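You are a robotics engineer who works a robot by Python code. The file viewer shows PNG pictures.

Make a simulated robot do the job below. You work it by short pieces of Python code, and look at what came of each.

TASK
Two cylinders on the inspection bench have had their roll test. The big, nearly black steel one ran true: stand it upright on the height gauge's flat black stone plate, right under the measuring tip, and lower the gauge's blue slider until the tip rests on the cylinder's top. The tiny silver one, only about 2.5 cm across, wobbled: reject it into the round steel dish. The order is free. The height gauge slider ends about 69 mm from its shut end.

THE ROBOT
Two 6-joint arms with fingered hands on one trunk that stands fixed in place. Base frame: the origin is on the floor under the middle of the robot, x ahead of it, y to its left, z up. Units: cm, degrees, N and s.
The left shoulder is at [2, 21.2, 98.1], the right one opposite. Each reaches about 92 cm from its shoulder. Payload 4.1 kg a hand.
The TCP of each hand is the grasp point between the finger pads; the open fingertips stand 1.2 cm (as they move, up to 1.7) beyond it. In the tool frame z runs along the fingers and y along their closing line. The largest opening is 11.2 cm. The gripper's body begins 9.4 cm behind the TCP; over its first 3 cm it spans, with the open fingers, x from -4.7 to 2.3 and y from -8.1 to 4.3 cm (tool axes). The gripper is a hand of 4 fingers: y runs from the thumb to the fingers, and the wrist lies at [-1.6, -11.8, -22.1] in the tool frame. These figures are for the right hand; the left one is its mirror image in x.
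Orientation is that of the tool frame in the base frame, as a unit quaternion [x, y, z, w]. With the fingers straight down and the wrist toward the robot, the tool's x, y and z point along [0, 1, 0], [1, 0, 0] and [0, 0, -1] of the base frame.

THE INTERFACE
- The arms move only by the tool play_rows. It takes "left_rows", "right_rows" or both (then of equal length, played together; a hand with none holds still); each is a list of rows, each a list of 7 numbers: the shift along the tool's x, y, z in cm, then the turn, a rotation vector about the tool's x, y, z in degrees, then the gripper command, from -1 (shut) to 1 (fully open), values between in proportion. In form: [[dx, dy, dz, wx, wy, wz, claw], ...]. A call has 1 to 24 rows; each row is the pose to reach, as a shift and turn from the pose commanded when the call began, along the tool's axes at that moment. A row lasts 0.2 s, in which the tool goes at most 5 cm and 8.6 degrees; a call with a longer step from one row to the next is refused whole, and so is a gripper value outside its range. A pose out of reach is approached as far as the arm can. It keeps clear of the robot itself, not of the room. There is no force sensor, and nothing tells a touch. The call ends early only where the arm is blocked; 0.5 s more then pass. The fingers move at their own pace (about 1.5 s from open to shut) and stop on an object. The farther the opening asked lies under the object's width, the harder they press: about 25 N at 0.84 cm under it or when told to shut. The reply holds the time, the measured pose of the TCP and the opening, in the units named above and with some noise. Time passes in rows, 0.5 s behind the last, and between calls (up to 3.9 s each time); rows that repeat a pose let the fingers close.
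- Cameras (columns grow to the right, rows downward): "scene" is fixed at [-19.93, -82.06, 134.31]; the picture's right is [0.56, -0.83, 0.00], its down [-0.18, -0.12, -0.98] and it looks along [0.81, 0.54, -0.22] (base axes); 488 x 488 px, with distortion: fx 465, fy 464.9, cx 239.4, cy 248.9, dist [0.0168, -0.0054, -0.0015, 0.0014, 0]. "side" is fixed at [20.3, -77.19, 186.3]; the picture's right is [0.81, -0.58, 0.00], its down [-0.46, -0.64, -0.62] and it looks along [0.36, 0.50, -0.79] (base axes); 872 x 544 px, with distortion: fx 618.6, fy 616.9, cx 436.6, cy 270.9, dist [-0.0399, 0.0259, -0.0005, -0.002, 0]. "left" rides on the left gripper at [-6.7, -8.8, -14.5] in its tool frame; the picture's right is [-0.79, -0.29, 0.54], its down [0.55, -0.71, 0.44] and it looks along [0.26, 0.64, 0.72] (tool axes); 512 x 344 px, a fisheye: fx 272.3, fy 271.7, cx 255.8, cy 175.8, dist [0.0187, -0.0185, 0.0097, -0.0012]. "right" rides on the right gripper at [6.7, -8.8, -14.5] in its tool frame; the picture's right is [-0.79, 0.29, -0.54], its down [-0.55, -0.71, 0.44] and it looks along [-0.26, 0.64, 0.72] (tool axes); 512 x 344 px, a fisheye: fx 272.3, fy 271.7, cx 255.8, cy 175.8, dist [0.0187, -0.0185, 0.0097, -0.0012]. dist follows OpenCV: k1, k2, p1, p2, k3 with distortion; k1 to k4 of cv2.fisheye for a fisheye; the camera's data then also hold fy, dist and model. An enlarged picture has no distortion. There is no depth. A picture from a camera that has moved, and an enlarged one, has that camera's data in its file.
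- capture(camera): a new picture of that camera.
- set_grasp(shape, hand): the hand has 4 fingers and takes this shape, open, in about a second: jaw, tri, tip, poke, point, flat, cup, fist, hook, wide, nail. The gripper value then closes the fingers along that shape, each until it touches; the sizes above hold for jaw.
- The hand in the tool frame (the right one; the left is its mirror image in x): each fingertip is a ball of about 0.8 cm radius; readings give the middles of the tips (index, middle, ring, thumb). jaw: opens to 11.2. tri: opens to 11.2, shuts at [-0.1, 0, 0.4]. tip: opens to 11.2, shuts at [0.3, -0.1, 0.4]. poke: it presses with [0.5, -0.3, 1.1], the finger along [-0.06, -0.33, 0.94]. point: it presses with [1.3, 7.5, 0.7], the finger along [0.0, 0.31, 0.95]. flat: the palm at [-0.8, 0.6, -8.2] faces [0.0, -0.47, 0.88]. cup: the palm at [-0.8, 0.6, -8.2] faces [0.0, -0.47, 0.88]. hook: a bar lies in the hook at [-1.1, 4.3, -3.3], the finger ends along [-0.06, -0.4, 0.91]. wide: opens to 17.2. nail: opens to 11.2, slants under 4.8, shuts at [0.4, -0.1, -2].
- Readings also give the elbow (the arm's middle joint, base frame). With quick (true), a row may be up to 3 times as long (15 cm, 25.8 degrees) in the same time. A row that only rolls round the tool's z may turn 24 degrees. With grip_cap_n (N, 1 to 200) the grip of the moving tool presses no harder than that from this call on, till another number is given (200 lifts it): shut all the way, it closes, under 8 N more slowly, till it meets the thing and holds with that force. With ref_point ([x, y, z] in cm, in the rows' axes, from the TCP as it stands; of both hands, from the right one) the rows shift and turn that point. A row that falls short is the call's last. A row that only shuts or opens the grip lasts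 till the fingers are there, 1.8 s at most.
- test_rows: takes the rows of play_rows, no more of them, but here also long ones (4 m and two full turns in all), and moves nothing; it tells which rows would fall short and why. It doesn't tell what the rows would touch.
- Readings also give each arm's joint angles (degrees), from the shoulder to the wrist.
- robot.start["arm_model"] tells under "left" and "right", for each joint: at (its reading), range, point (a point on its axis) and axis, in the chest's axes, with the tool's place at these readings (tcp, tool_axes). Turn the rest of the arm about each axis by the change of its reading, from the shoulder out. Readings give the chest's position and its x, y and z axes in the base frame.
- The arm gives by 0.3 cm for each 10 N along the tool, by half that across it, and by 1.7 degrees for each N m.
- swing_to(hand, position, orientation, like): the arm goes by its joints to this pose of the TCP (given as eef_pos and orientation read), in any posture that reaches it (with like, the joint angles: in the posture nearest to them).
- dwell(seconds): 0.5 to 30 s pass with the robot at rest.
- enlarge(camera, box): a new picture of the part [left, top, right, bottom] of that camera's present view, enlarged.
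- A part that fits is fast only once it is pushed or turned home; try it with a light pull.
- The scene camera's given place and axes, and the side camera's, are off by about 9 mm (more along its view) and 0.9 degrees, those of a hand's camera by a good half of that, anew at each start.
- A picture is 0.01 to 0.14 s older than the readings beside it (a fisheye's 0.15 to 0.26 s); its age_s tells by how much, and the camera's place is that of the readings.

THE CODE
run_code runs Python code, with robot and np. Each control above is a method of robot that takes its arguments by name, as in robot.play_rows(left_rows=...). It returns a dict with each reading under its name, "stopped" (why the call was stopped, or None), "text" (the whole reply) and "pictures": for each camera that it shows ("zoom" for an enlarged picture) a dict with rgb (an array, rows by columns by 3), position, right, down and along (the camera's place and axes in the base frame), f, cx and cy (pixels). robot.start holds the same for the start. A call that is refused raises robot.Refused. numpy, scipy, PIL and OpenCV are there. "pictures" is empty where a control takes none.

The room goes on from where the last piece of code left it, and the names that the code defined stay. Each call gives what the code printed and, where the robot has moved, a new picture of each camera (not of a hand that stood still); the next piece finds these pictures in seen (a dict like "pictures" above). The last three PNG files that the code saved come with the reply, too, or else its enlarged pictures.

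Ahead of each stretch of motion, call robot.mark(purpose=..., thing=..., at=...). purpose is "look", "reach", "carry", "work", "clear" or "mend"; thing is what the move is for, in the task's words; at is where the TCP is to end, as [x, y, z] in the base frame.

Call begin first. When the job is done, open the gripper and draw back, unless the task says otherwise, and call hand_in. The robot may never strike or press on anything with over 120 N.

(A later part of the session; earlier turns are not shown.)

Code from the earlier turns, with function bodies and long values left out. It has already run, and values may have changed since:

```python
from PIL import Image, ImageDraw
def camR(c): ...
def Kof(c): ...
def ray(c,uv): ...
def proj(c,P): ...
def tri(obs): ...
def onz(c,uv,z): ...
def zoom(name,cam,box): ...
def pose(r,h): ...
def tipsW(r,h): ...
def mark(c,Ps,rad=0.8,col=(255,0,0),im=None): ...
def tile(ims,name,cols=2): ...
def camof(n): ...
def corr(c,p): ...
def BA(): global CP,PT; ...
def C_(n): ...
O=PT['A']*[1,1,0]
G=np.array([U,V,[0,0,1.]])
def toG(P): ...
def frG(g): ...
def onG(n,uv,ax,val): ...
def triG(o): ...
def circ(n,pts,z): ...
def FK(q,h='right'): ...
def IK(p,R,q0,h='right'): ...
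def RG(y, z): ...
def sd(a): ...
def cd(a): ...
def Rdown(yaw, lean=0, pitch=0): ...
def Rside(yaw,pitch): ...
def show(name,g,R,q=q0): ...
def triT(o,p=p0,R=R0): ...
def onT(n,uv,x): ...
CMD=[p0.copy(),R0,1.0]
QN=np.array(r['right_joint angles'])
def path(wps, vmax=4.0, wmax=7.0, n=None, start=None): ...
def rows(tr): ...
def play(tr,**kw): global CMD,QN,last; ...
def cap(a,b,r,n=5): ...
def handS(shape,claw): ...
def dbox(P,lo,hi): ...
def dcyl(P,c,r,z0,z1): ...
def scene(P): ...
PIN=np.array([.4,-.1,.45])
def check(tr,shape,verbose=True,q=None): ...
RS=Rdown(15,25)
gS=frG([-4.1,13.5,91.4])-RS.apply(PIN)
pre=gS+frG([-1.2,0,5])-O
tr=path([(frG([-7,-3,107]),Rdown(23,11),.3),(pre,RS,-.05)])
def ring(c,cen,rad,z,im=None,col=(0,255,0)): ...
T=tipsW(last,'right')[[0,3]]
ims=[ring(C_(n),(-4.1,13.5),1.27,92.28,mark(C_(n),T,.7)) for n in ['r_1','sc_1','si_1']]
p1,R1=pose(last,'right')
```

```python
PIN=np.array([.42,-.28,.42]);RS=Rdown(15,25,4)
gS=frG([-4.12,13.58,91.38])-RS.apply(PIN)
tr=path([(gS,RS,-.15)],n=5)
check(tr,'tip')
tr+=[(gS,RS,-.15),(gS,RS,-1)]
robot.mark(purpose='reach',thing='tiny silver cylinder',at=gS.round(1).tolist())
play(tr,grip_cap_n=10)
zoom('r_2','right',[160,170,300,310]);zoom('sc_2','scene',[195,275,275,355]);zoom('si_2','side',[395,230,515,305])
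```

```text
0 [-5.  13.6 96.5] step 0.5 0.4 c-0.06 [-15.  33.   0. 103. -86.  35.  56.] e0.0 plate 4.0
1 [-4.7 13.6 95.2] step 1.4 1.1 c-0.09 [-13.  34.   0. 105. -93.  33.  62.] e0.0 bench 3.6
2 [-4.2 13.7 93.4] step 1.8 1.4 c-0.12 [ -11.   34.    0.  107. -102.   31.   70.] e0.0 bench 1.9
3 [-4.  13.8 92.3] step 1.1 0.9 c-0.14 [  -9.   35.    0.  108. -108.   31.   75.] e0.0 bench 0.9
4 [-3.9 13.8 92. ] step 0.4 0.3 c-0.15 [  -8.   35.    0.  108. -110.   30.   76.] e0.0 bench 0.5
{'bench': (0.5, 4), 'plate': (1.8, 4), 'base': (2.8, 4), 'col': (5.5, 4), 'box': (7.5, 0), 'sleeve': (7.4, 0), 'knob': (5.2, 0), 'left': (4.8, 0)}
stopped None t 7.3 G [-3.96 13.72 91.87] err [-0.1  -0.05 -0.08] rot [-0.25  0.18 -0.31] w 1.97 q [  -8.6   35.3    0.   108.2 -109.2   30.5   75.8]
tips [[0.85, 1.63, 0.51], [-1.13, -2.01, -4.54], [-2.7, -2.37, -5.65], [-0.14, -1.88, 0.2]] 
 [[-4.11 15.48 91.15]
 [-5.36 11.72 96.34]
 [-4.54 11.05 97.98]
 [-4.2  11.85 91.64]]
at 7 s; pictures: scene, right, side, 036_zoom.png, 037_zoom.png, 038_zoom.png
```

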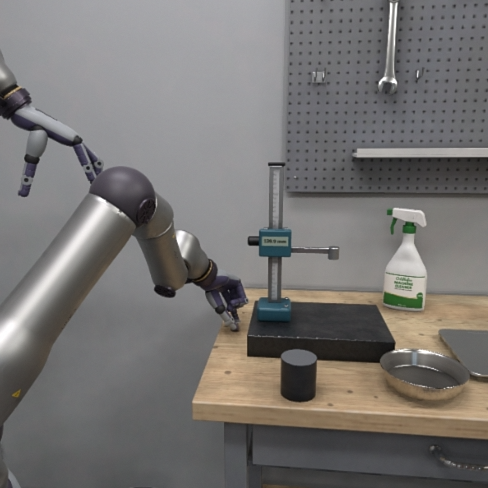

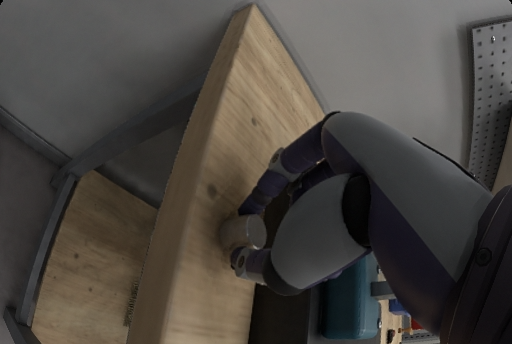

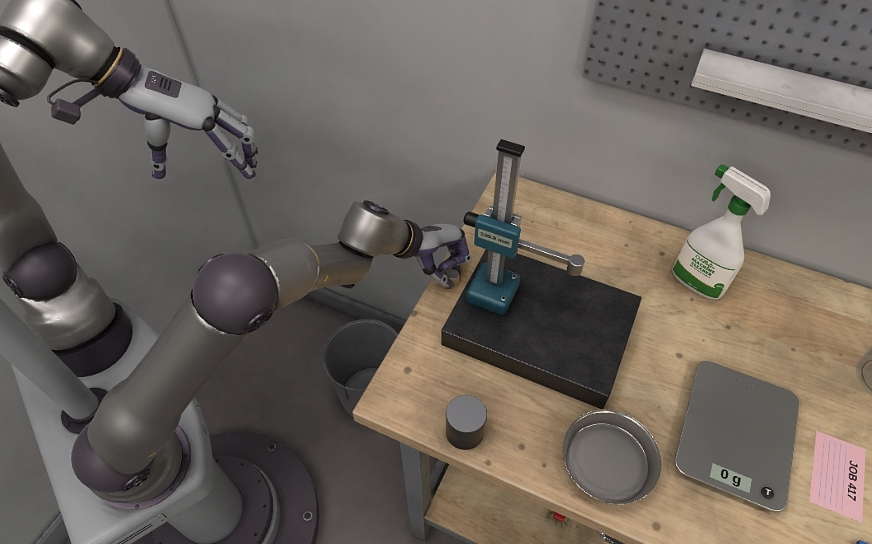

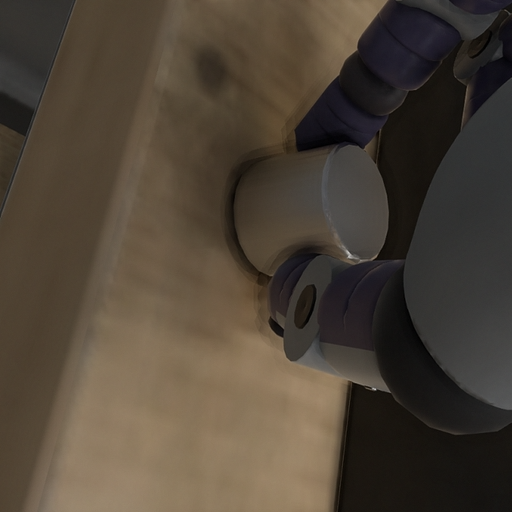

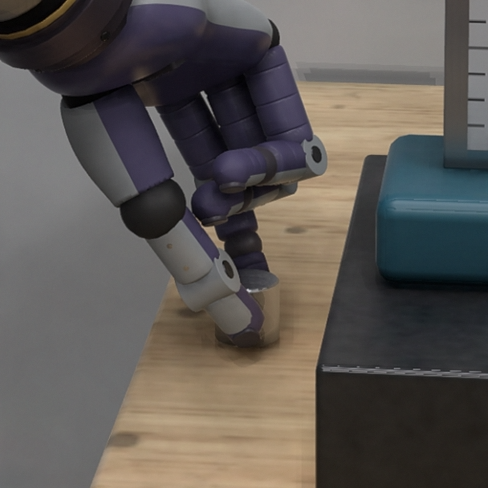

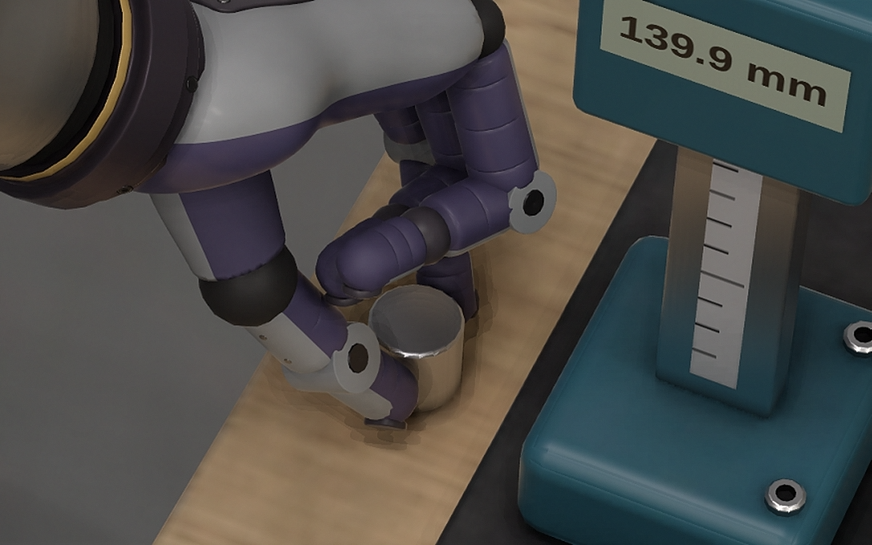

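```python
for z in (90.1,90.4,90.7,91):
    print(z,circ('si_c',[(487,350),(737,392),(590,259),(520,284),(680,293)],z),circ('sc_d',[(160,268),(190,252),(245,247),(305,256),(360,278)],z),circ('l_g',[(306,150),(325,120),(370,95),(405,88),(421,97)],z))
RD=Rdown(35,25,4)
pS,RS_=pose(last,'right');OBJ=RS_.inv().apply(frG([-4.13,13.65,90.05])-pS)  # cylinder's bottom centre in the tool frame
print(OBJ)
def at(g,R): return frG(g)-R.apply(OBJ)
Ra=Rdown(16,25,4);Rb=Rdown(20,25,4);Rc=Rdown(27,25,4)
tr=path([(at([-4.4,12.8,95.5],RS),RS,-1),(at([-3.5,3,99.5],Ra),Ra,-1),(at([8,-3.5,101],Rb),Rb,-1),(at([27,-8.3,99],Rc),Rc,-1),(at([32.86,-8.95,93.5],RD),RD,-1)],vmax=3.8)
check(tr+[(at([32.86,-8.95,90.4],RD),RD,-1)],'tip');print(robot.test_rows(right_rows=rows(tr))['text'])
```

```text
90.1 (array([32.95, -8.59,  6.36]), np.float64(0.059393386839763807)) (array([33.65, -7.02,  6.59]), np.float64(0.03304533543341748)) (array([34.21, -8.65,  6.48]), np.float64(0.19880103173978014))
90.4 (array([32.92, -8.72,  6.34]), np.float64(0.05920754933146988)) (array([33.48, -7.58,  6.54]), np.float64(0.03282226083648965)) (array([33.78, -8.7 ,  6.44]), np.float64(0.19759879048329232))
90.7 (array([32.89, -8.86,  6.32]), np.float64(0.05902171246892873)) (array([33.31, -8.13,  6.5 ]), np.float64(0.03259918604209222)) (array([33.34, -8.75,  6.4 ]), np.float64(0.19639654794297812))
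91 (array([32.87, -8.99,  6.3 ]), np.float64(0.0588358751640321)) (array([33.14, -8.69,  6.46]), np.float64(0.032376111433143784)) (array([32.9 , -8.8 ,  6.36]), np.float64(0.1951943065000208))
[ 0.9  -0.21  1.58]
0 [-3.9 13.7 93. ] step 1.1 0.0 c-1.00 [  -9.   34.    0.  108. -107.   30.   74.] e0.0 bench 1.5
1 [-4.1 13.3 95.9] step 2.9 0.0 c-1.00 [-11.  32.   0. 107. -99.  31.  66.] e0.0 plate 3.4
2 [-4.4 11.9 98.3] step 2.8 0.0 c-1.00 [-13.  28.   0. 108. -94.  32.  62.] e0.0 knob 3.5
3 [-4.7  8.  99.9] step 4.2 0.3 c-1.00 [-13.  22.   0. 115. -95.  32.  63.] e0.0 knob 3.0
4 [ -4.1   4.  101. ] step 4.2 0.5 c-1.00 [-11.  16.   0. 121. -95.  31.  62.] e0.0 knob 3.5
5 [ -2.    2.3 101.7] step 2.8 0.6 c-1.00 [ -8.  14.   0. 121. -94.  29.  58.] e0.0 box 3.3
6 [  1.    0.6 102.2] step 3.5 1.0 c-1.00 [ -5.  12.   0. 119. -91.  27.  53.] e0.0 box 3.6
7 [  4.4  -1.4 102.6] step 3.9 1.2 c-1.00 [ -0.  11.   0. 117. -88.  25.  48.] e0.0 box 4.7
8 [  7.8  -3.2 102.8] step 3.8 1.3 c-1.00 [  4.  11.   0. 115. -84.  23.  42.] e0.0 box 6.3
9 [ 11.1  -4.8 102.8] step 3.6 1.1 c-1.00 [  7.  12.   0. 112. -80.  21.  35.] e0.0 big 6.4
10 [ 14.6  -5.9 102.6] step 3.8 1.0 c-1.00 [ 11.  14.   0. 107. -72.  20.  26.] e0.0 big 6.2
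11 [ 18.4  -6.8 102.2] step 3.8 1.1 c-1.00 [ 13.  17.   0. 100. -62.  19.  15.] e0.0 big 7.4
12 [ 22.   -7.4 101.8] step 3.7 1.3 c-1.00 [ 16.  20.   0.  92. -52.  21.   3.] e0.0 rim 7.3
13 [ 25.4  -8.  101.2] step 3.5 1.6 c-1.00 [ 18.  24.   0.  83. -44.  23.  -6.] e0.0 rim 5.8
14 [ 28.4  -8.5 100.3] step 3.2 2.1 c-1.00 [ 20.  28.   0.  76. -40.  25. -10.] e0.0 rim 5.4
15 [31.1 -8.8 97.8] step 3.7 3.6 c-1.00 [ 22.  33.   0.  72. -43.  24.  -5.] e0.0 rim 5.3
16 [32.6 -8.9 95.9] step 2.4 2.5 c-1.00 [ 23.  36.   0.  70. -47.  23.  -0.] e0.0 bench 4.4
17 [33.  -8.9 95.3] step 0.8 0.9 c-1.00 [ 24.  37.   0.  69. -48.  23.   1.] e0.0 bench 3.8
18 [33.  -8.9 92.2] step 3.1 0.0 c-1.00 [ 26.  38.   0.  75. -59.  18.  12.] e0.0 bench 0.7
{'bench': (0.7, 18), 'plate': (2.7, 0), 'base': (2.8, 0), 'col': (5.0, 3), 'box': (3.3, 5), 'sleeve': (5.2, 5), 'knob': (3.0, 3), 'big': (4.4, 18), 'rim': (2.5, 18), 'left': (5.8, 2)}
every row is in reach
right fingertips at the last pose, as now bent (base frame): [[64.5, -63.3, 94.6], [60.5, -62.6, 99.7], [60.0, -63.5, 101.3], [60.9, -63.7, 94.9]]
at 7 s; pictures: scene, side
```

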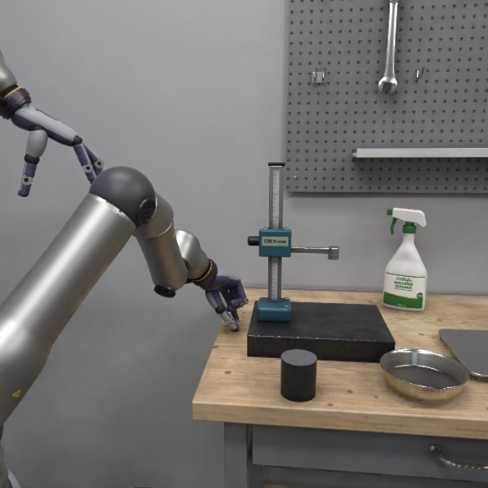

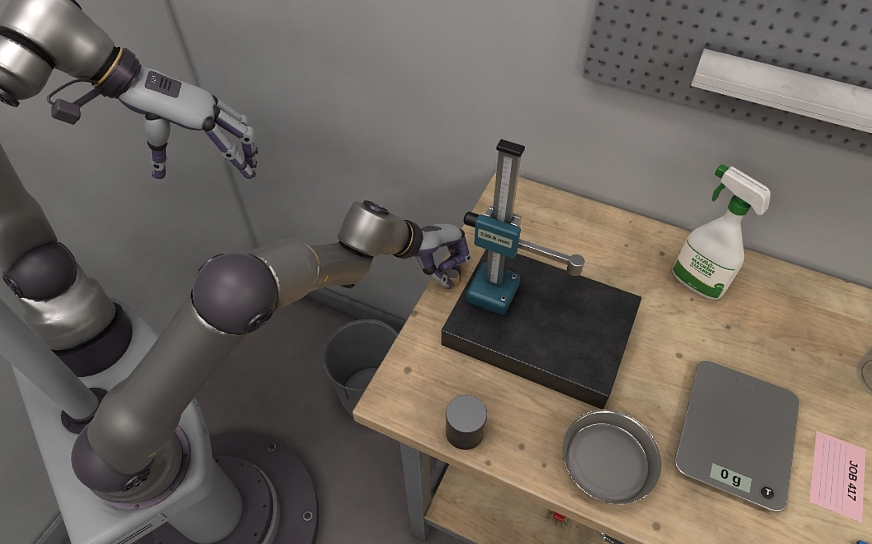

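```python
RD=Rdown(40,25,4)
tr=path([(at([-4.4,12.8,95.5],RS),RS,-1),(at([-3.5,2.5,99.3],Ra),Ra,-1),(at([8,-3.5,100.5],Rb),Rb,-1),(at([27,-8.3,98.5],Rdown(32,25,4)),Rdown(32,25,4),-1),(at([32.86,-8.95,92.5],RD),RD,-1)],vmax=3.6)
check(tr,'tip',False)
robot.mark(purpose='carry',thing='tiny silver cylinder',at=at([32.86,-8.95,90.5],RD).round(1).tolist())
play(tr)
zoom('r_3','right',[110,140,310,340]);zoom('sc_3','scene',[370,310,480,420]);zoom('si_3','side',[535,400,695,510])
```

```text
{'bench': (1.5, 0), 'plate': (2.6, 0), 'base': (2.8, 0), 'col': (5.0, 3), 'box': (3.8, 6), 'sleeve': (5.7, 3), 'knob': (3.1, 3), 'big': (5.8, 10), 'rim': (3.8, 18), 'left': (5.9, 3)}
stopped None t 11.8 G [33.17 -9.1  94.26] err [ 0.13 -0.14 -0.06] rot [-0.06 -0.15 -0.13] w 1.91 q [ 23.9  37.5   0.   72.4 -61.8  23.9  18.1]
tips [[0.85, 1.63, 0.51], [-1.18, -2.13, -5.49], [-2.85, -2.42, -6.33], [0.03, -1.92, 0.3]] 
 [[ 33.78  -7.44  93.54]
 [ 30.63 -10.25  99.58]
 [ 31.3  -11.27 101.03]
 [ 32.07 -10.65  93.85]]
at 12 s; pictures: scene, right, side, 043_zoom.png, 044_zoom.png, 045_zoom.png
```

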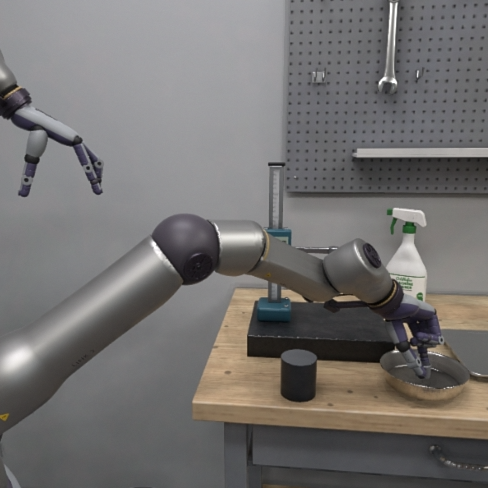

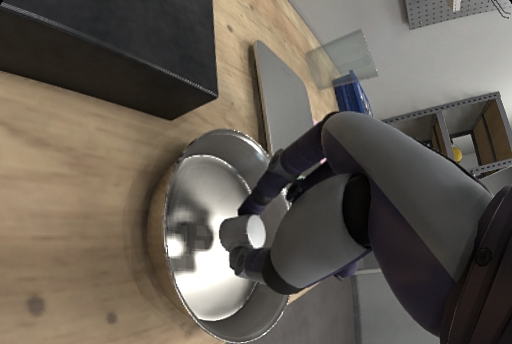

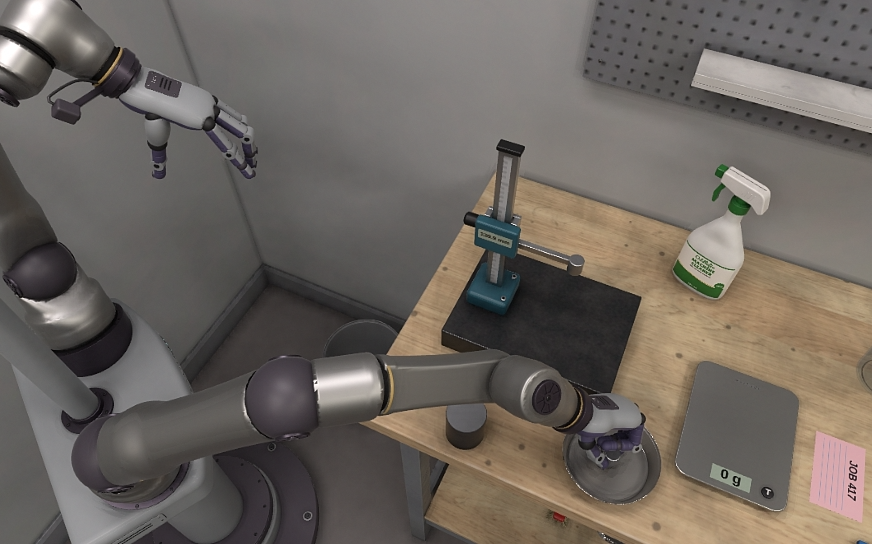

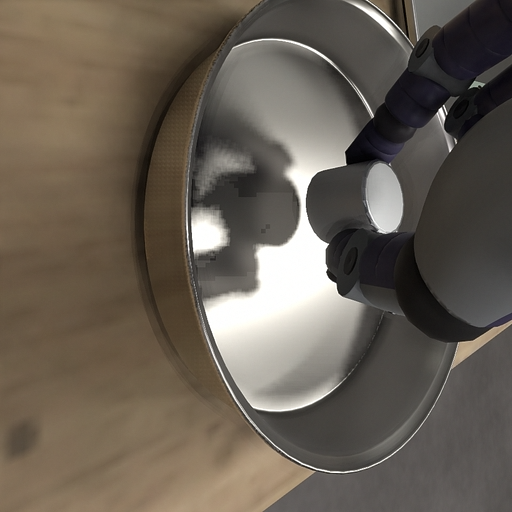

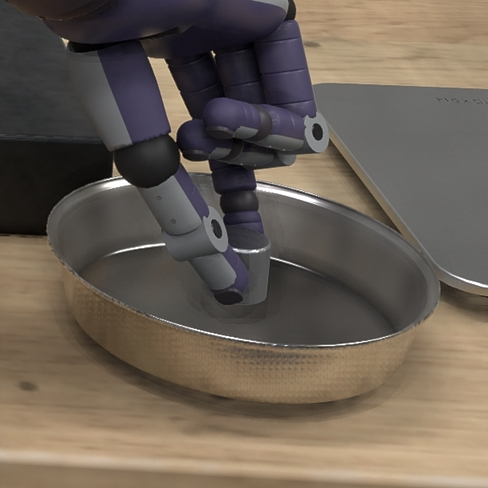

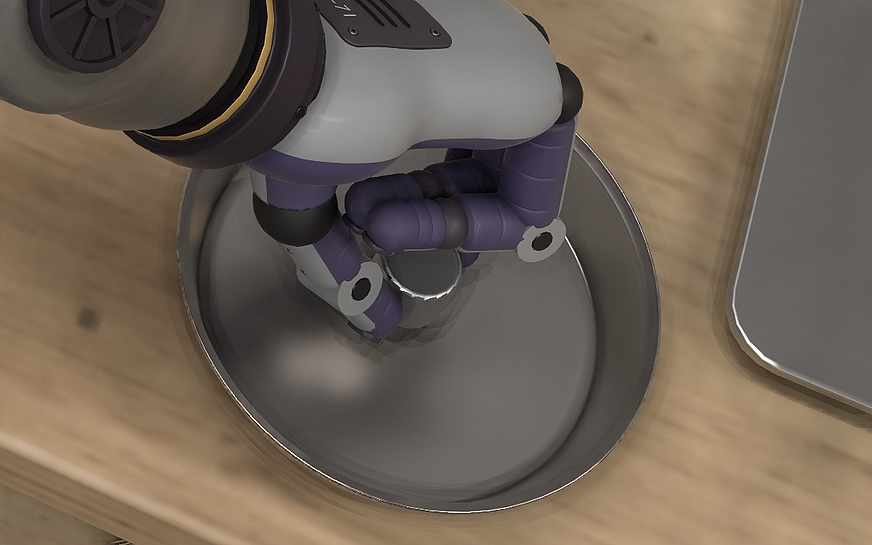

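```python
for z in (90.3,90.6,90.9,91.2):
    print(z,circ('r_3',[(240,45),(270,39),(330,62),(365,112),(380,315),(350,372),(300,407),(260,411)],z))
print('rim',circ('r_3',[(189,210),(203,320),(260,436),(335,472),(410,440),(455,355),(215,70),(380,8)],94))
p,R=pose(last,'right');b=toG(p+R.apply(OBJ));print(b)
c=C_('r_3');o=toG(c['position']);d=(b-o)[:2];d/=np.linalg.norm(d)
print('near edge',proj(c,frG(np.r_[b[:2]-1.27*d,b[2]])),'top',proj(c,frG(b+[0,0,2.25])))
for zf in (90.3,90.6,90.9,91.2): print(zf,proj(c,frG(np.r_[b[:2]+1.27*d,2*zf-b[2]])))
```

```text
90.3 (array([33.88, -9.11,  6.67]), np.float64(0.10975942705281039))
90.6 (array([33.53, -9.1 ,  6.53]), np.float64(0.10744884580617153))
90.9 (array([33.17, -9.09,  6.39]), np.float64(0.10513826441742413))
91.2 (array([32.82, -9.08,  6.25]), np.float64(0.10282768316891566))
rim (array([33.27, -9.08,  7.61]), np.float64(0.05619718841222632))
[33.   -9.09 92.44]
near edge [[308.98 208.93]] top [[386.87 200.65]]
90.3 [[267.6  213.33]]
90.6 [[278.62 212.15]]
90.9 [[289.95 210.95]]
91.2 [[301.59 209.71]]
at 12 s; pictures: none, as the robot has not moved
```

```python
pd=at([32.86,-8.95,91.1],RD)
robot.mark(purpose='carry',thing='tiny silver cylinder',at=pd.round(1).tolist())
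play(path([(pd,RD,-1)],n=3))
Ru=Rdown(40,25,4);up=frG([29,-13,104])
tr=[(pd,RD,-.15)]+path([(pd+[0,0,4.5],RD,-.1),(up,Ru,.4)],start=(pd,RD,-.15),vmax=3.5)
check(tr,'tip')
robot.mark(purpose='clear',thing='tiny silver cylinder',at=up.round(1).tolist())
play(tr)
zoom('si_4','side',[535,400,695,510]);
```

```text
stopped None t 12.6 G [33.03 -8.87 93.2 ] err [-0.    0.09  0.28] rot [-0.15 -0.28 -0.13] w 1.88 q [ 24.8  37.8   0.   74.4 -66.8  22.   23.1]
tips [[0.65, 1.63, 0.53], [-1.18, -2.13, -5.49], [-2.85, -2.42, -6.33], [0.15, -2.02, 0.38]] 
 [[ 33.79  -7.34  92.55]
 [ 30.48 -10.02  98.52]
 [ 31.14 -11.03  99.97]
 [ 31.81 -10.45  92.66]]
0 [33.  -9.  92.9] step 0.0 0.0 c-0.15 [ 25.  38.   0.  75. -66.  22.  23.] e0.0 bench 1.5
1 [33.  -9.  93.9] step 0.9 0.0 c-0.14 [ 24.  38.   0.  73. -63.  23.  19.] e0.0 bench 2.4
2 [33.  -9.  96.5] step 2.6 0.0 c-0.11 [ 23.  37.   0.  69. -55.  27.  11.] e0.0 rim 3.5
3 [32.6 -9.4 99.5] step 3.1 0.0 c0.04 [ 21.  35.   0.  66. -49.  31.   5.] e0.0 rim 5.1
4 [ 31.  -11.  102.2] step 3.6 0.0 c0.24 [ 21.  30.   0.  71. -50.  32.   5.] e0.0 rim 6.8
5 [ 29.5 -12.5 103.6] step 2.5 0.0 c0.36 [ 20.  26.   0.  76. -51.  31.   7.] e0.0 rim 8.4
6 [ 29. -13. 104.] step 0.9 0.0 c0.40 [ 20.  24.   0.  78. -51.  31.   8.] e0.0 rim 9.1
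{'bench': (1.5, 0), 'plate': (4.4, 0), 'big': (5.4, 0), 'rim': (2.3, 0)}
stopped None t 15.9 G [ 29.05 -13.12 103.99] err [ 0.05 -0.12 -0.01] rot [-0.17 -0.17 -0.15] w 7.78 q [ 20.3  24.2   0.   77.9 -52.   31.    8.2]
tips [[1.06, 4.59, 0.45], [-1.08, -1.59, -3.5], [-2.63, -2.05, -4.54], [0.0, -4.65, 0.39]] 
 [[ 31.33  -9.02 103.42]
 [ 27.51 -14.22 107.51]
 [ 27.92 -15.26 109.08]
 [ 26.31 -16.85 103.35]]
at 16 s; pictures: scene, right, side, 049_zoom.png
```

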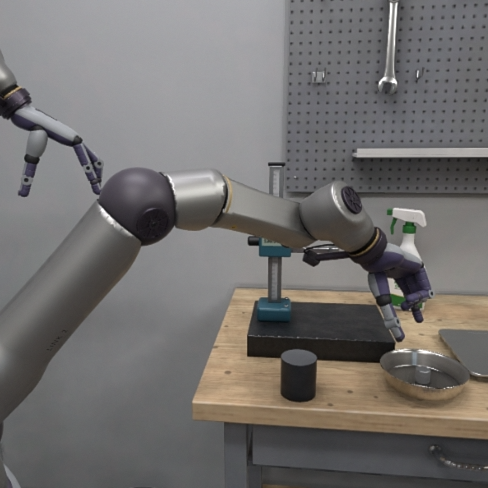

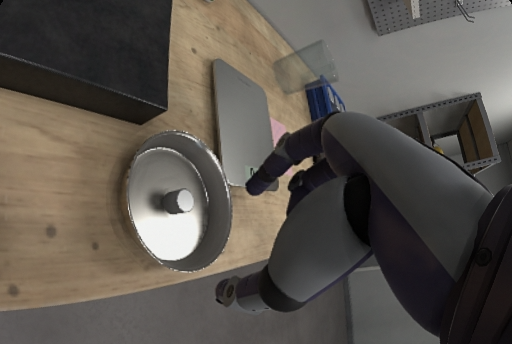

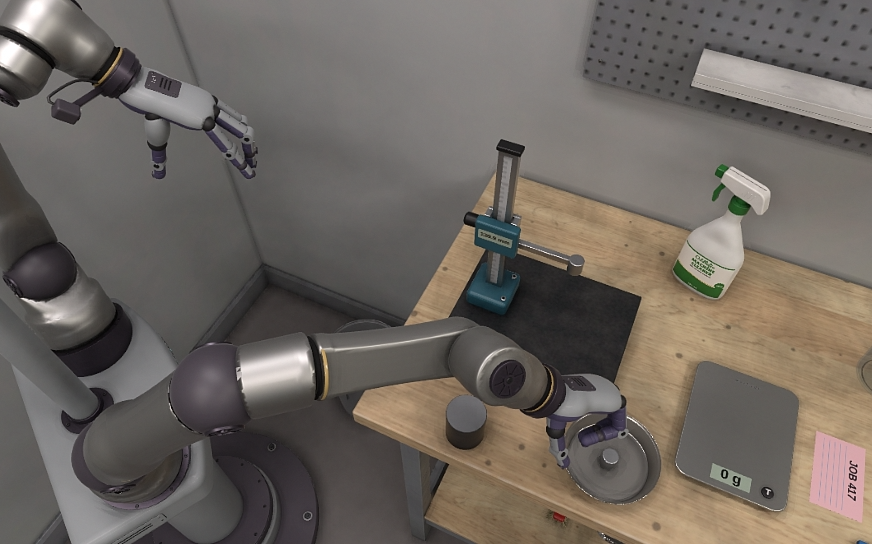

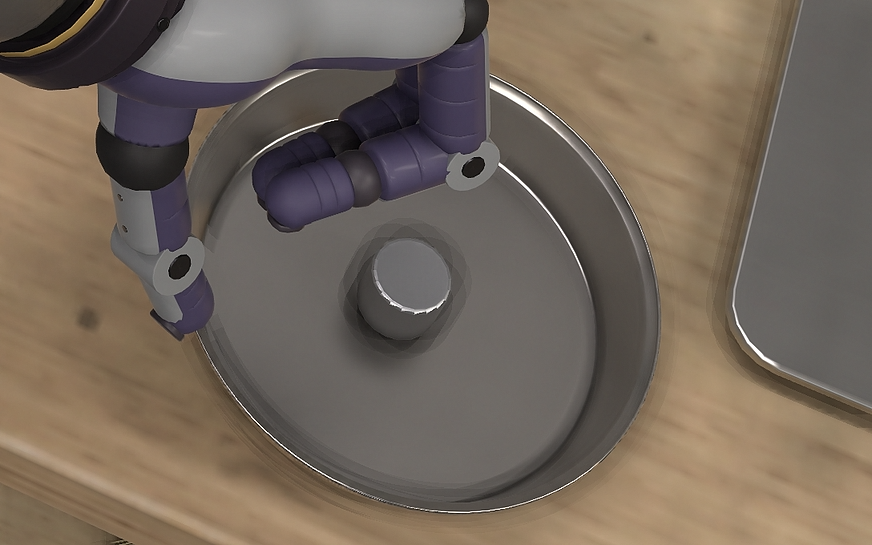

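```python
BIG=np.array([10.38,-13.25])
RB=Rside(10,22);gB=frG([*BIG,95.0]);preB=gB-RB.apply([0,0,7.5])+[0,0,1.5]
qg=show('grasp',toG(gB),RB,[30,15,0,138,-5,-55,55]);qp=show('pre',toG(preB),RB,qg)
jt=[FK(QN+(qp-QN)*t)[:2]+(1,) for t in np.linspace(0,1,20)[1:]]
def checkq(qs,shape='jaw'):
    pp=CMD
    for i,q in enumerate(qs):
        p,R,pts=FK(q);S=handS(shape,1)
        P=np.vstack([toG(p+R.apply(S[:,:3])),toG(np.linspace(pts[3],pts[4],3)),toG(np.linspace(pts[4],pts[5],6))]);rad=np.r_[S[:,3],[7]*3,[6]*6]
        D={k:(v-rad).min() for k,v in scene(P).items()};k=min(D,key=D.get)
        print(i,toG(p).round(1),'step %.1f %.1f'%(np.linalg.norm(p-pp[0]),np.degrees((R*pp[1].inv()).magnitude())),q.round(0),k,'%.1f'%D[k]);pp=(p,R)
checkq([QN+(qp-QN)*t for t in np.linspace(0,1,16)[1:]])
check([(gB,RB,1)],'jaw',q=qg)
RP=Rside(0,22);gP=frG([17.93,11,99.67])
check([(gP,RP,1),(gP+[0,0,1.5],RP,.1),(gP,RP,.55)],'jaw',q=qg)
```

```text
grasp q [ 27.  16.   0. 142.  -2. -58.  58.] e0.00 elbow [ 14. -39. 129.] wrist [ 24. -42. 102.] wG [ -5. -32. 102.]
pre q [ 36.   2.   0. 147. -14. -50.  65.] e0.40 elbow [  6. -37. 132.] wrist [ 18. -44. 106.] wG [ -6. -39. 106.]
0 [ 27.7 -12.3 102.6] step 2.1 6.5 [ 21.  23.   0.  83. -49.  26.  12.] rim 8.3
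1 [ 26.2 -11.7 101.3] step 2.0 6.8 [ 22.  21.   0.  87. -47.  20.  16.] rim 7.4
2 [ 24.7 -11.2 100.2] step 1.9 6.9 [ 23.  20.   0.  92. -44.  15.  19.] rim 6.3
3 [ 23.1 -10.9  99.3] step 1.8 7.1 [ 24.  18.   0.  96. -42.   9.  23.] big 4.5
4 [ 21.6 -10.8  98.6] step 1.7 7.2 [ 25.  17.   0. 101. -39.   4.  27.] big 2.5
5 [ 20.1 -10.8  98.1] step 1.6 7.3 [ 26.  15.   0. 106. -37.  -1.  31.] big 0.7
6 [ 18.6 -11.   97.8] step 1.5 7.3 [ 27.  14.   0. 110. -34.  -7.  34.] big -1.1
7 [ 17.2 -11.3  97.7] step 1.4 7.4 [ 28.  12.   0. 115. -32. -12.  38.] big -1.9
8 [ 15.9 -11.9  97.7] step 1.4 7.4 [ 29.  11.   0. 119. -29. -17.  42.] big -1.7
9 [ 14.7 -12.7  97.8] step 1.5 7.4 [ 30.   9.   0. 124. -27. -23.  46.] big -1.5
10 [ 13.6 -13.7  98. ] step 1.5 7.4 [ 31.   8.   0. 129. -24. -28.  50.] big -0.7
11 [ 12.5 -15.   98.3] step 1.7 7.3 [ 33.   6.   0. 133. -22. -34.  53.] big 0.7
12 [ 11.5 -16.4  98.6] step 1.8 7.2 [ 34.   5.   0. 138. -19. -39.  57.] big 2.2
13 [ 10.5 -18.1  99. ] step 2.0 7.2 [ 35.   4.   0. 142. -17. -44.  61.] big 3.8
14 [  9.5 -20.   99.4] step 2.2 7.0 [ 36.   2.   0. 147. -14. -50.  65.] big 5.5
0 [ 10.4 -13.2  95. ] step 20.7 105.9 c1.00 [ 27.  16.   0. 142.  -2. -58.  58.] e0.0 bench 0.9
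{'bench': (0.9, 0), 'big': (2.1, 0)}
0 [17.9 11.  99.7] step 26.8 102.1 c1.00 [ 11.  35.   0.  90.  11. -22.  47.] e0.0 plate 0.9
1 [ 17.9  11.  101.2] step 1.5 0.0 c0.10 [ 11.  34.   0.  88.  14. -20.  44.] e0.0 plate 2.7
2 [17.9 11.  99.7] step 1.5 0.0 c0.55 [ 11.  35.   0.  90.  11. -22.  47.] e0.0 plate 1.1
{'bench': (5.6, 0), 'plate': (0.9, 0), 'base': (2.1, 0), 'col': (3.8, 0), 'box': (6.6, 1), 'arm': (6.8, 1), 'tip': (5.5, 1), 'big': (3.8, 2)}
at 16 s; pictures: none, as the robot has not moved
```

```python
RB=Rside(8,22);gB=frG([*BIG,95.0]);RB0=Rside(8,25);preB=frG([10.2,-15.5,106])
qg=show('grasp',toG(gB),RB,[30,15,0,138,-5,-55,55]);qp=show('pre',toG(preB),RB0,qg)
checkq([QN+(qp-QN)*t for t in np.linspace(0,1,16)[1:]])
tr=path([(gB,RB,.85)],start=(preB,RB0,1),vmax=3);check(tr,'jaw',q=qp)
```

```text
grasp q [ 28.  15.   0. 142.  -6. -57.  59.] e0.00 elbow [ 14. -39. 129.] wrist [ 24. -43. 102.] wG [ -4. -33. 102.]
pre q [ 23.  -4.   0. 133.   2. -27.  53.] e0.00 elbow [  3. -34. 133.] wrist [ 22. -43. 114.] wG [ -4. -34. 114.]
0 [ 27.3 -12.2 103.5] step 1.9 6.6 [ 20.  22.   0.  82. -48.  27.  11.] rim 9.1
1 [ 25.7 -11.4 103.1] step 1.9 6.8 [ 21.  20.   0.  85. -45.  23.  14.] big 8.9
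2 [ 24.  -10.7 102.8] step 1.8 6.9 [ 21.  18.   0.  89. -41.  19.  17.] big 6.9
3 [ 22.4 -10.1 102.8] step 1.7 6.9 [ 21.  17.   0.  93. -38.  16.  20.] big 5.2
4 [ 20.8  -9.7 102.8] step 1.6 7.0 [ 21.  15.   0.  96. -34.  12.  23.] big 3.9
5 [ 19.3  -9.4 103. ] step 1.5 7.0 [ 21.  13.   0. 100. -30.   8.  26.] big 3.4
6 [ 17.9  -9.3 103.2] step 1.4 7.0 [ 22.  11.   0. 104. -27.   4.  29.] big 3.6
7 [ 16.6  -9.4 103.6] step 1.4 7.0 [ 22.   9.   0. 107. -23.   0.  32.] big 4.0
8 [ 15.4  -9.7 104. ] step 1.3 7.0 [ 22.   7.   0. 111. -19.  -4.  35.] big 4.5
9 [ 14.3 -10.1 104.4] step 1.2 7.0 [ 22.   5.   0. 115. -16.  -7.  38.] big 5.1
10 [ 13.3 -10.8 104.8] step 1.2 7.0 [ 22.   3.   0. 119. -12. -11.  41.] big 5.7
11 [ 12.4 -11.6 105.2] step 1.3 7.0 [ 22.   1.   0. 122.  -9. -15.  44.] big 6.5
12 [ 11.6 -12.7 105.5] step 1.4 7.0 [ 23.  -1.   0. 126.  -5. -19.  47.] big 7.3
13 [ 10.9 -14.  105.8] step 1.5 6.9 [ 23.  -3.   0. 130.  -1. -23.  50.] big 6.8
14 [ 10.2 -15.5 106. ] step 1.7 6.9 [ 23.  -4.   0. 133.   2. -27.  53.] big 6.6
0 [ 10.2 -15.4 105.3] step 19.0 103.0 c0.99 [ 23.  -3.   0. 134.   1. -29.  54.] e0.0 big 6.0
1 [ 10.2 -14.9 103.1] step 2.2 0.6 c0.96 [ 24.   0.   0. 137.  -1. -35.  56.] e0.0 big 4.2
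2 [ 10.3 -14.3 100.2] step 3.0 0.8 c0.92 [ 26.   5.   0. 139.  -4. -43.  58.] e0.0 big 2.7
3 [ 10.3 -13.7  97.3] step 3.0 0.8 c0.88 [ 27.  11.   0. 141.  -5. -51.  59.] e0.0 big 2.1
4 [ 10.4 -13.4  95.6] step 1.8 0.5 c0.86 [ 28.  14.   0. 142.  -6. -55.  59.] e0.0 bench 1.6
5 [ 10.4 -13.2  95. ] step 0.6 0.2 c0.85 [ 28.  15.   0. 142.  -6. -57.  59.] e0.0 bench 1.0
{'bench': (1.0, 5), 'big': (1.8, 5)}
at 16 s; pictures: none, as the robot has not moved
```

```python
preB=frG([10.2,-15.5,106.8]);qp,_=IK(preB,RB0,qp)
robot.mark(purpose='reach',thing='big black steel cylinder',at=gB.round(1).tolist())
robot.set_grasp(shape='jaw',hand='right')
last=robot.swing_to(hand='right',position=preB.tolist(),orientation=RB0.as_quat().tolist(),like=qp.tolist())
print(last['text']);CMD=[preB,RB0,1.0];QN=np.array(last['right_joint angles'])
p,R=pose(last,'right');print(G@(p-preB),np.degrees((R*RB0.inv()).as_rotvec()))
```

```text
time: 18.8
left_eef_pos: [31.81, -4.21, 125.44]
left_orientation: [0.868, 0.497, 0.001, 0.0]
left_gripper_width: 11.16
left_shape: jaw
left_fingertips: [[-1.21, 6.28, 0.44], [1.06, 6.38, 0.42], [3.36, 6.39, 0.02], [-0.04, -6.39, 0.23]]
left_joint angles: [-66.8, 11.1, 0.0, 83.4, -29.4, 73.6, 36.3]
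left_elbow: [5.99, 24.49, 134.78]
right_eef_pos: [45.97, -46.86, 106.78]
right_orientation: [0.828, 0.152, 0.531, -0.097]
right_gripper_width: 10.73
right_shape: jaw
right_fingertips: [[1.17, 6.28, 0.4], [-1.13, 6.32, 0.43], [-3.37, 6.46, 0.0], [0.0, -6.5, 0.23]]
right_joint angles: [22.3, -5.3, 0.0, 132.2, 4.4, -24.8, 51.4]
right_elbow: [2.2, -34.15, 133.11]
chest position: [0.05, 0.02, 97.97]
chest axes: [[1.0, 0.0, 0.0], [0.0, 1.0, 0.0], [0.0, 0.0, 1.0]]
[-0.01  0.05 -0.02] [ 0.08 -0.33 -0.33]
at 19 s; pictures: scene, right, side
```

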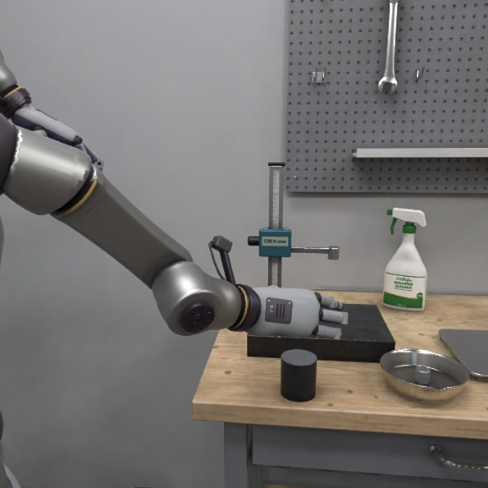

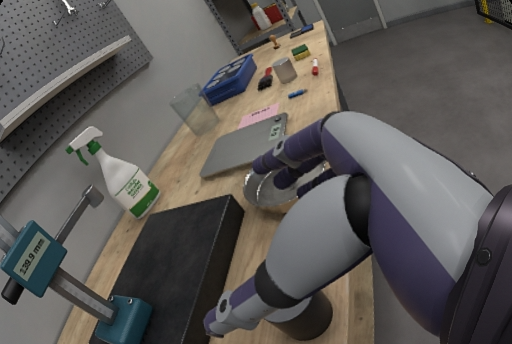

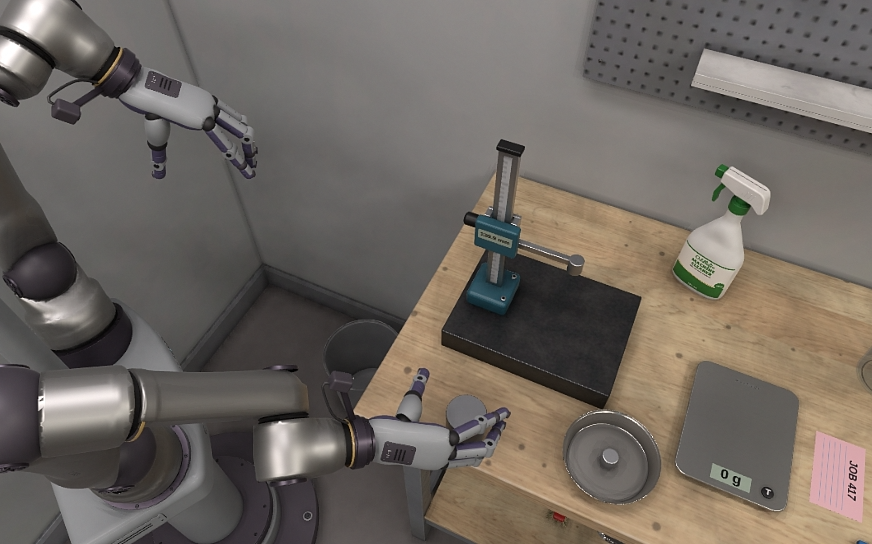

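```python
gB=frG([BIG[0]+.03,BIG[1]+.2,94.95])
tr=path([(gB,RB,.8)],vmax=3);check(tr,'jaw',False);print(robot.test_rows(right_rows=rows(tr))['text'])
tr+=[(gB,RB,.7),(gB,RB,-1)]
robot.mark(purpose='reach',thing='big black steel cylinder',at=gB.round(1).tolist())
play(tr,grip_cap_n=200)
zoom('r_5','right',[130,130,340,340]);zoom('sc_5','scene',[250,320,350,420]);zoom('si_5','side',[390,375,550,475]);
```

```text
{'bench': (0.9, 6), 'big': (1.6, 6)}
every row is in reach
right fingertips at the last pose, as now bent (base frame): [[51.2, -51.5, 95.9], [50.4, -51.8, 93.8], [49.3, -52.3, 91.8], [46.0, -39.8, 94.9]]
stopped None t 23.6 G [ 10.41 -12.99  94.86] err [ 0.    0.06 -0.09] rot [-0.18 -0.33  0.06] w 5.39 q [ 27.9  15.5   0.  141.6  -6.1 -56.9  59.1]
tips [[0.89, 3.49, 0.47], [-1.11, 3.65, 0.44], [-3.18, 3.55, -0.01], [0.0, -3.75, 0.3]] 
 [[ 13.97 -12.71  95.53]
 [ 14.03 -13.51  93.69]
 [ 13.78 -14.68  91.94]
 [  6.74 -12.2   94.72]]
at 24 s; pictures: scene, right, side, 056_zoom.png, 057_zoom.png, 058_zoom.png
```

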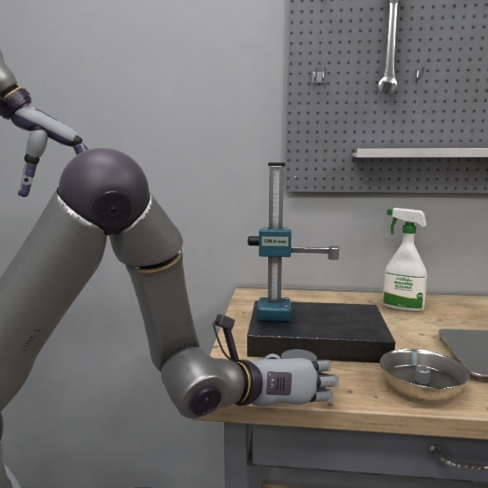

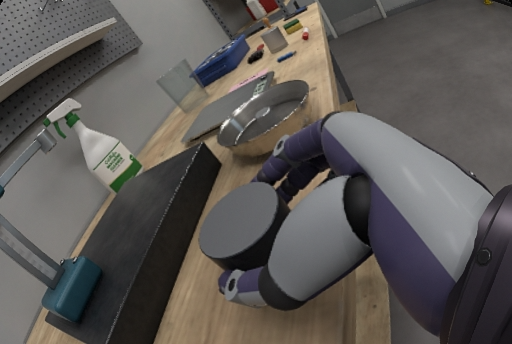

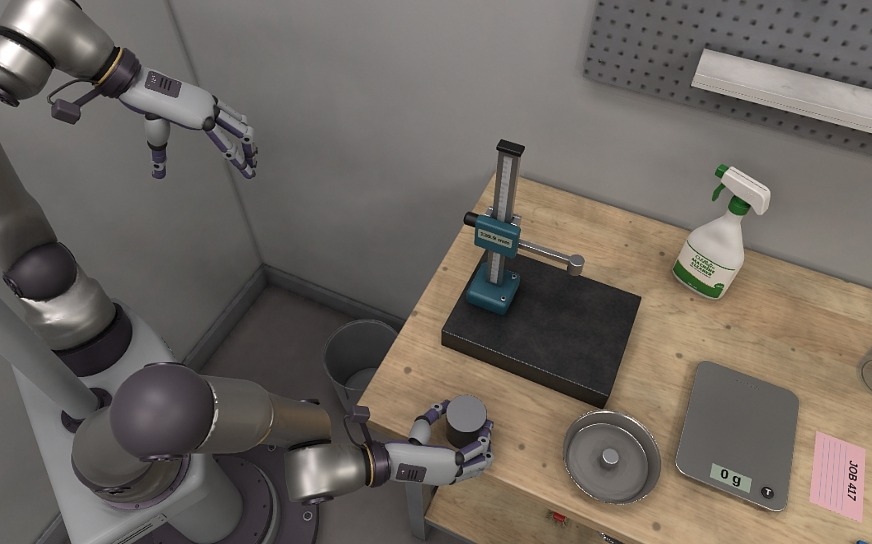

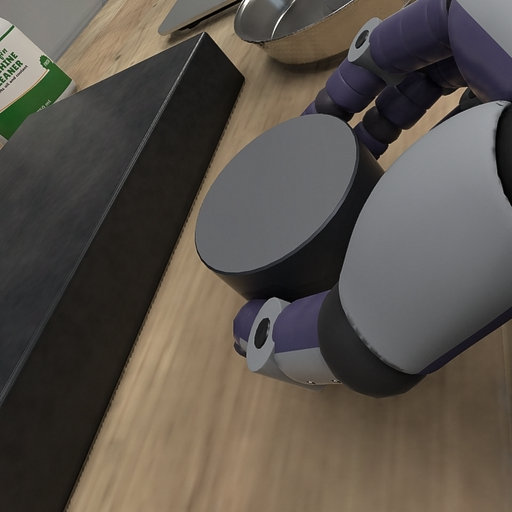

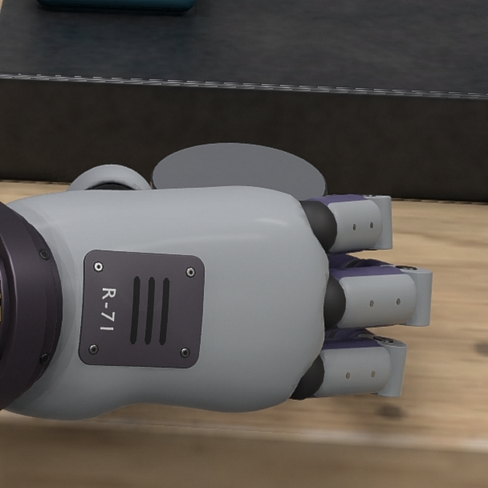

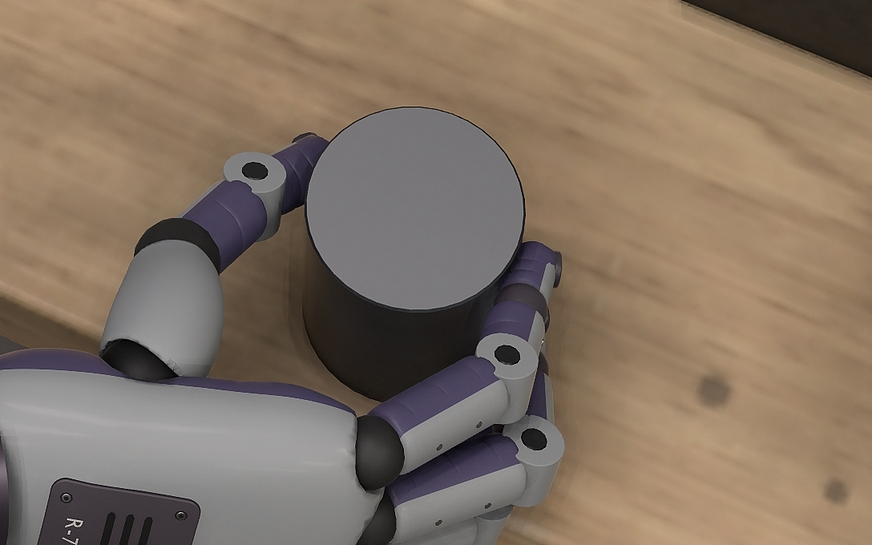

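```python
print('top',circ('si_5',[(307,200),(525,215),(410,107),(420,309)],96.87),circ('r_5',[(195,240),(315,114),(357,150),(235,272),(300,247),(230,165)],96.87))
pG,RG_=pose(last,'right');OB=RG_.inv().apply(frG([*BIG,90.05])-pG);AX=RG_.inv().apply([0,0,1.]);print(OB,AX)
robot.mark(purpose='carry',thing='big black steel cylinder',at=frG([17.93,11.2,99.6]).round(1).tolist())
tr=path([(gB+[0,0,3.0],RB,-1)],n=5)
play(tr)
zoom('r_6','right',[130,130,340,340]);zoom('sc_6','scene',[250,320,350,420]);zoom('si_6','side',[390,365,550,465]);
```

```text
top (array([ 10.36, -13.24,   3.12]), np.float64(0.01362051509068074)) (array([ 10.56, -13.04,   3.11]), np.float64(0.09160886096911325))
[-4.55 -0.02  1.57] [ 0.93  0.01 -0.38]
stopped None t 25.1 G [ 10.74 -13.14  98.41] err [ 0.33 -0.09  0.46] rot [ 0.45 -0.84 -0.14] w 2.84 q [ 26.    9.9   0.  139.8  -4.3 -50.3  58.9]
tips [[0.7, 1.13, 0.13], [-1.11, 2.09, 0.26], [-3.1, 3.02, -0.03], [0.38, -0.05, -0.31]] 
 [[ 11.9  -12.93  99.03]
 [ 12.8  -13.6   97.31]
 [ 13.6  -14.72  95.58]
 [ 10.66 -13.28  98.88]]
at 26 s; pictures: scene, right, side, 061_zoom.png, 062_zoom.png, 063_zoom.png
```

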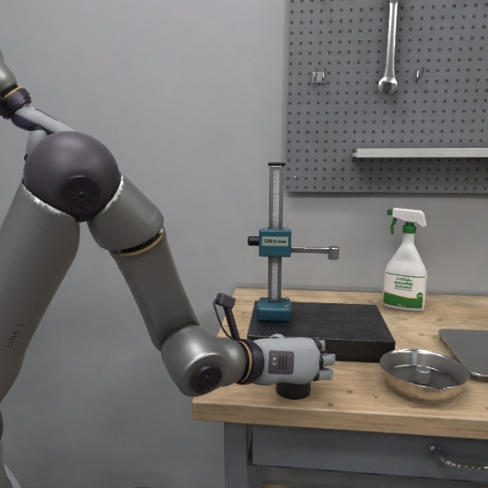

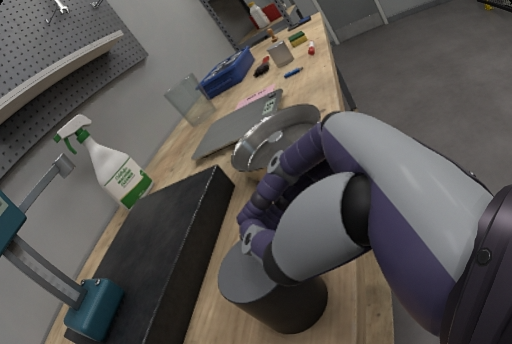

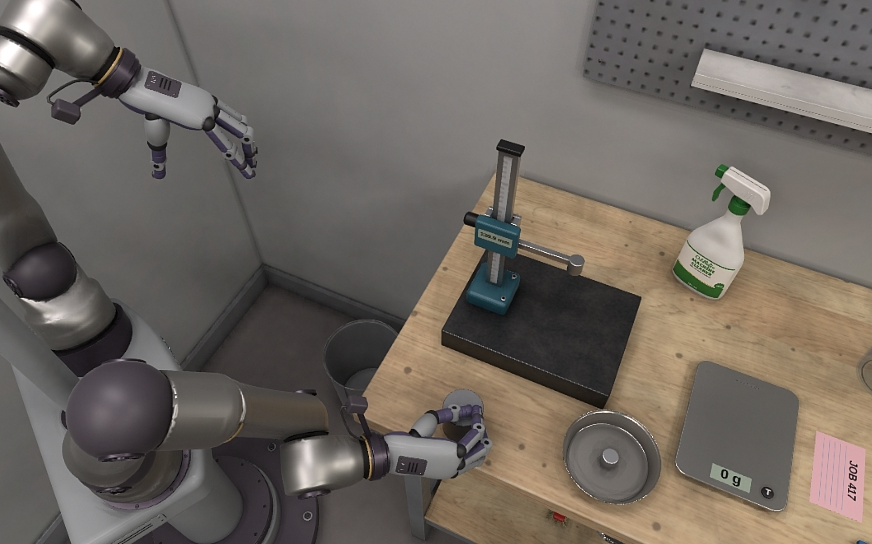

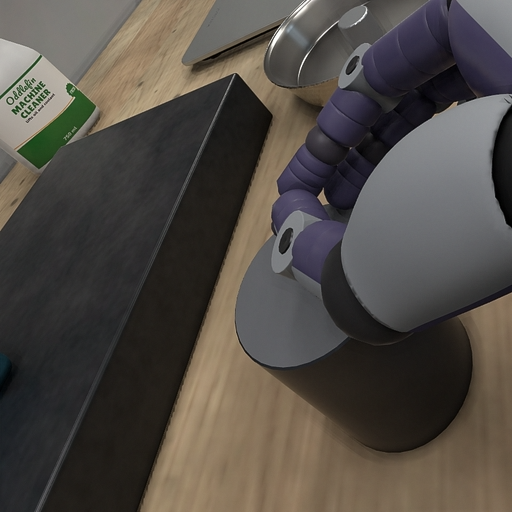

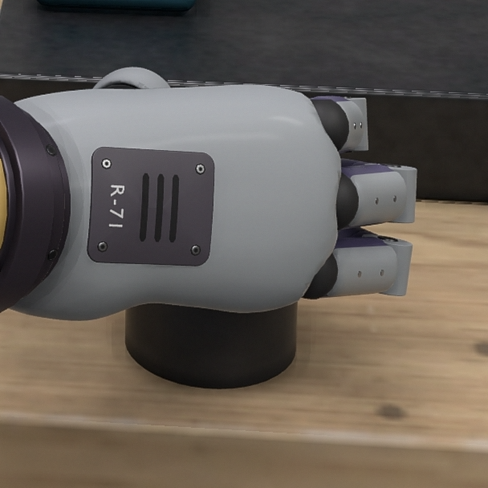

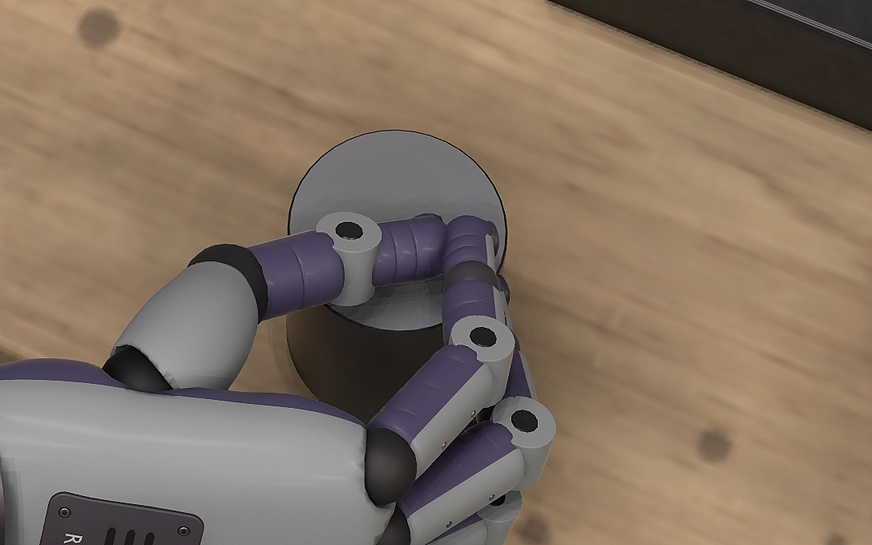

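```python
print(last['text'])
for z in (96.87,97.2,97.5):
    print('top',z,circ('si_6',[(289,222),(320,162),(395,130),(470,160),(506,222),(400,330),(330,307)],z),circ('r_6',[(235,320),(250,268),(245,350),(280,368),(320,358),(345,340)],z))
for z in (90.05,90.4):
    print('bot',z,circ('sc_6',[(126,345),(150,373),(215,388),(270,379),(295,358)],z),circ('r_6',[(472,360),(460,400),(430,438),(395,452),(365,446)],z))
ims=[ring(C_(n),BIG,3.12,90.05,ring(C_(n),BIG,3.12,96.87)) for n in ['r_6','sc_6']];tile(ims,'a.png')
```

```text
time: 25.1
left_eef_pos: [31.8, -4.23, 125.45]
left_orientation: [0.868, 0.497, 0.001, 0.0]
left_gripper_width: 11.16
left_shape: jaw
left_fingertips: [[-1.21, 6.28, 0.44], [1.06, 6.38, 0.42], [3.36, 6.39, 0.02], [-0.04, -6.39, 0.23]]
left_joint angles: [-66.8, 11.1, 0.0, 83.4, -29.5, 73.6, 36.3]
left_elbow: [5.99, 24.49, 134.78]
right_eef_pos: [48.25, -46.22, 98.41]
right_orientation: [0.812, 0.154, 0.555, -0.097]
right_gripper_width: 2.84
right_shape: jaw
right_fingertips: [[0.7, 1.13, 0.13], [-1.11, 2.09, 0.26], [-3.1, 3.02, -0.03], [0.38, -0.05, -0.31]]
right_joint angles: [26.0, 9.9, 0.0, 139.8, -4.3, -50.3, 58.9]
right_elbow: [11.25, -37.95, 130.56]
right joints allow a turn about the tool's z of: [30.0, -290.0]
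chest position: [0.05, 0.01, 97.97]
chest axes: [[1.0, -0.0002, 0.0], [0.0002, 1.0, 0.0001], [0.0, -0.0001, 1.0]]
top 96.87 (array([  9.49, -12.57,   3.1 ]), np.float64(0.04135659039113282)) (array([  9.65, -12.26,   3.05]), np.float64(0.026735683217279593))
top 97.2 (array([  9.55, -12.71,   3.09]), np.float64(0.041203434670264105)) (array([  9.42, -12.53,   2.98]), np.float64(0.026090561162915638))
top 97.5 (array([  9.6 , -12.84,   3.08]), np.float64(0.0410642021697738)) (array([  9.2 , -12.78,   2.91]), np.float64(0.025504086586535024))
bot 90.05 (array([  9.49, -12.54,   3.19]), np.float64(0.048872856719743396)) (array([  9.89, -12.2 ,   3.34]), np.float64(0.0512303982264517))
bot 90.4 (array([  9.48, -13.14,   3.16]), np.float64(0.04848838338989303)) (array([  9.72, -12.4 ,   3.28]), np.float64(0.05035556795823082))
at 26 s; pictures: a.png
```

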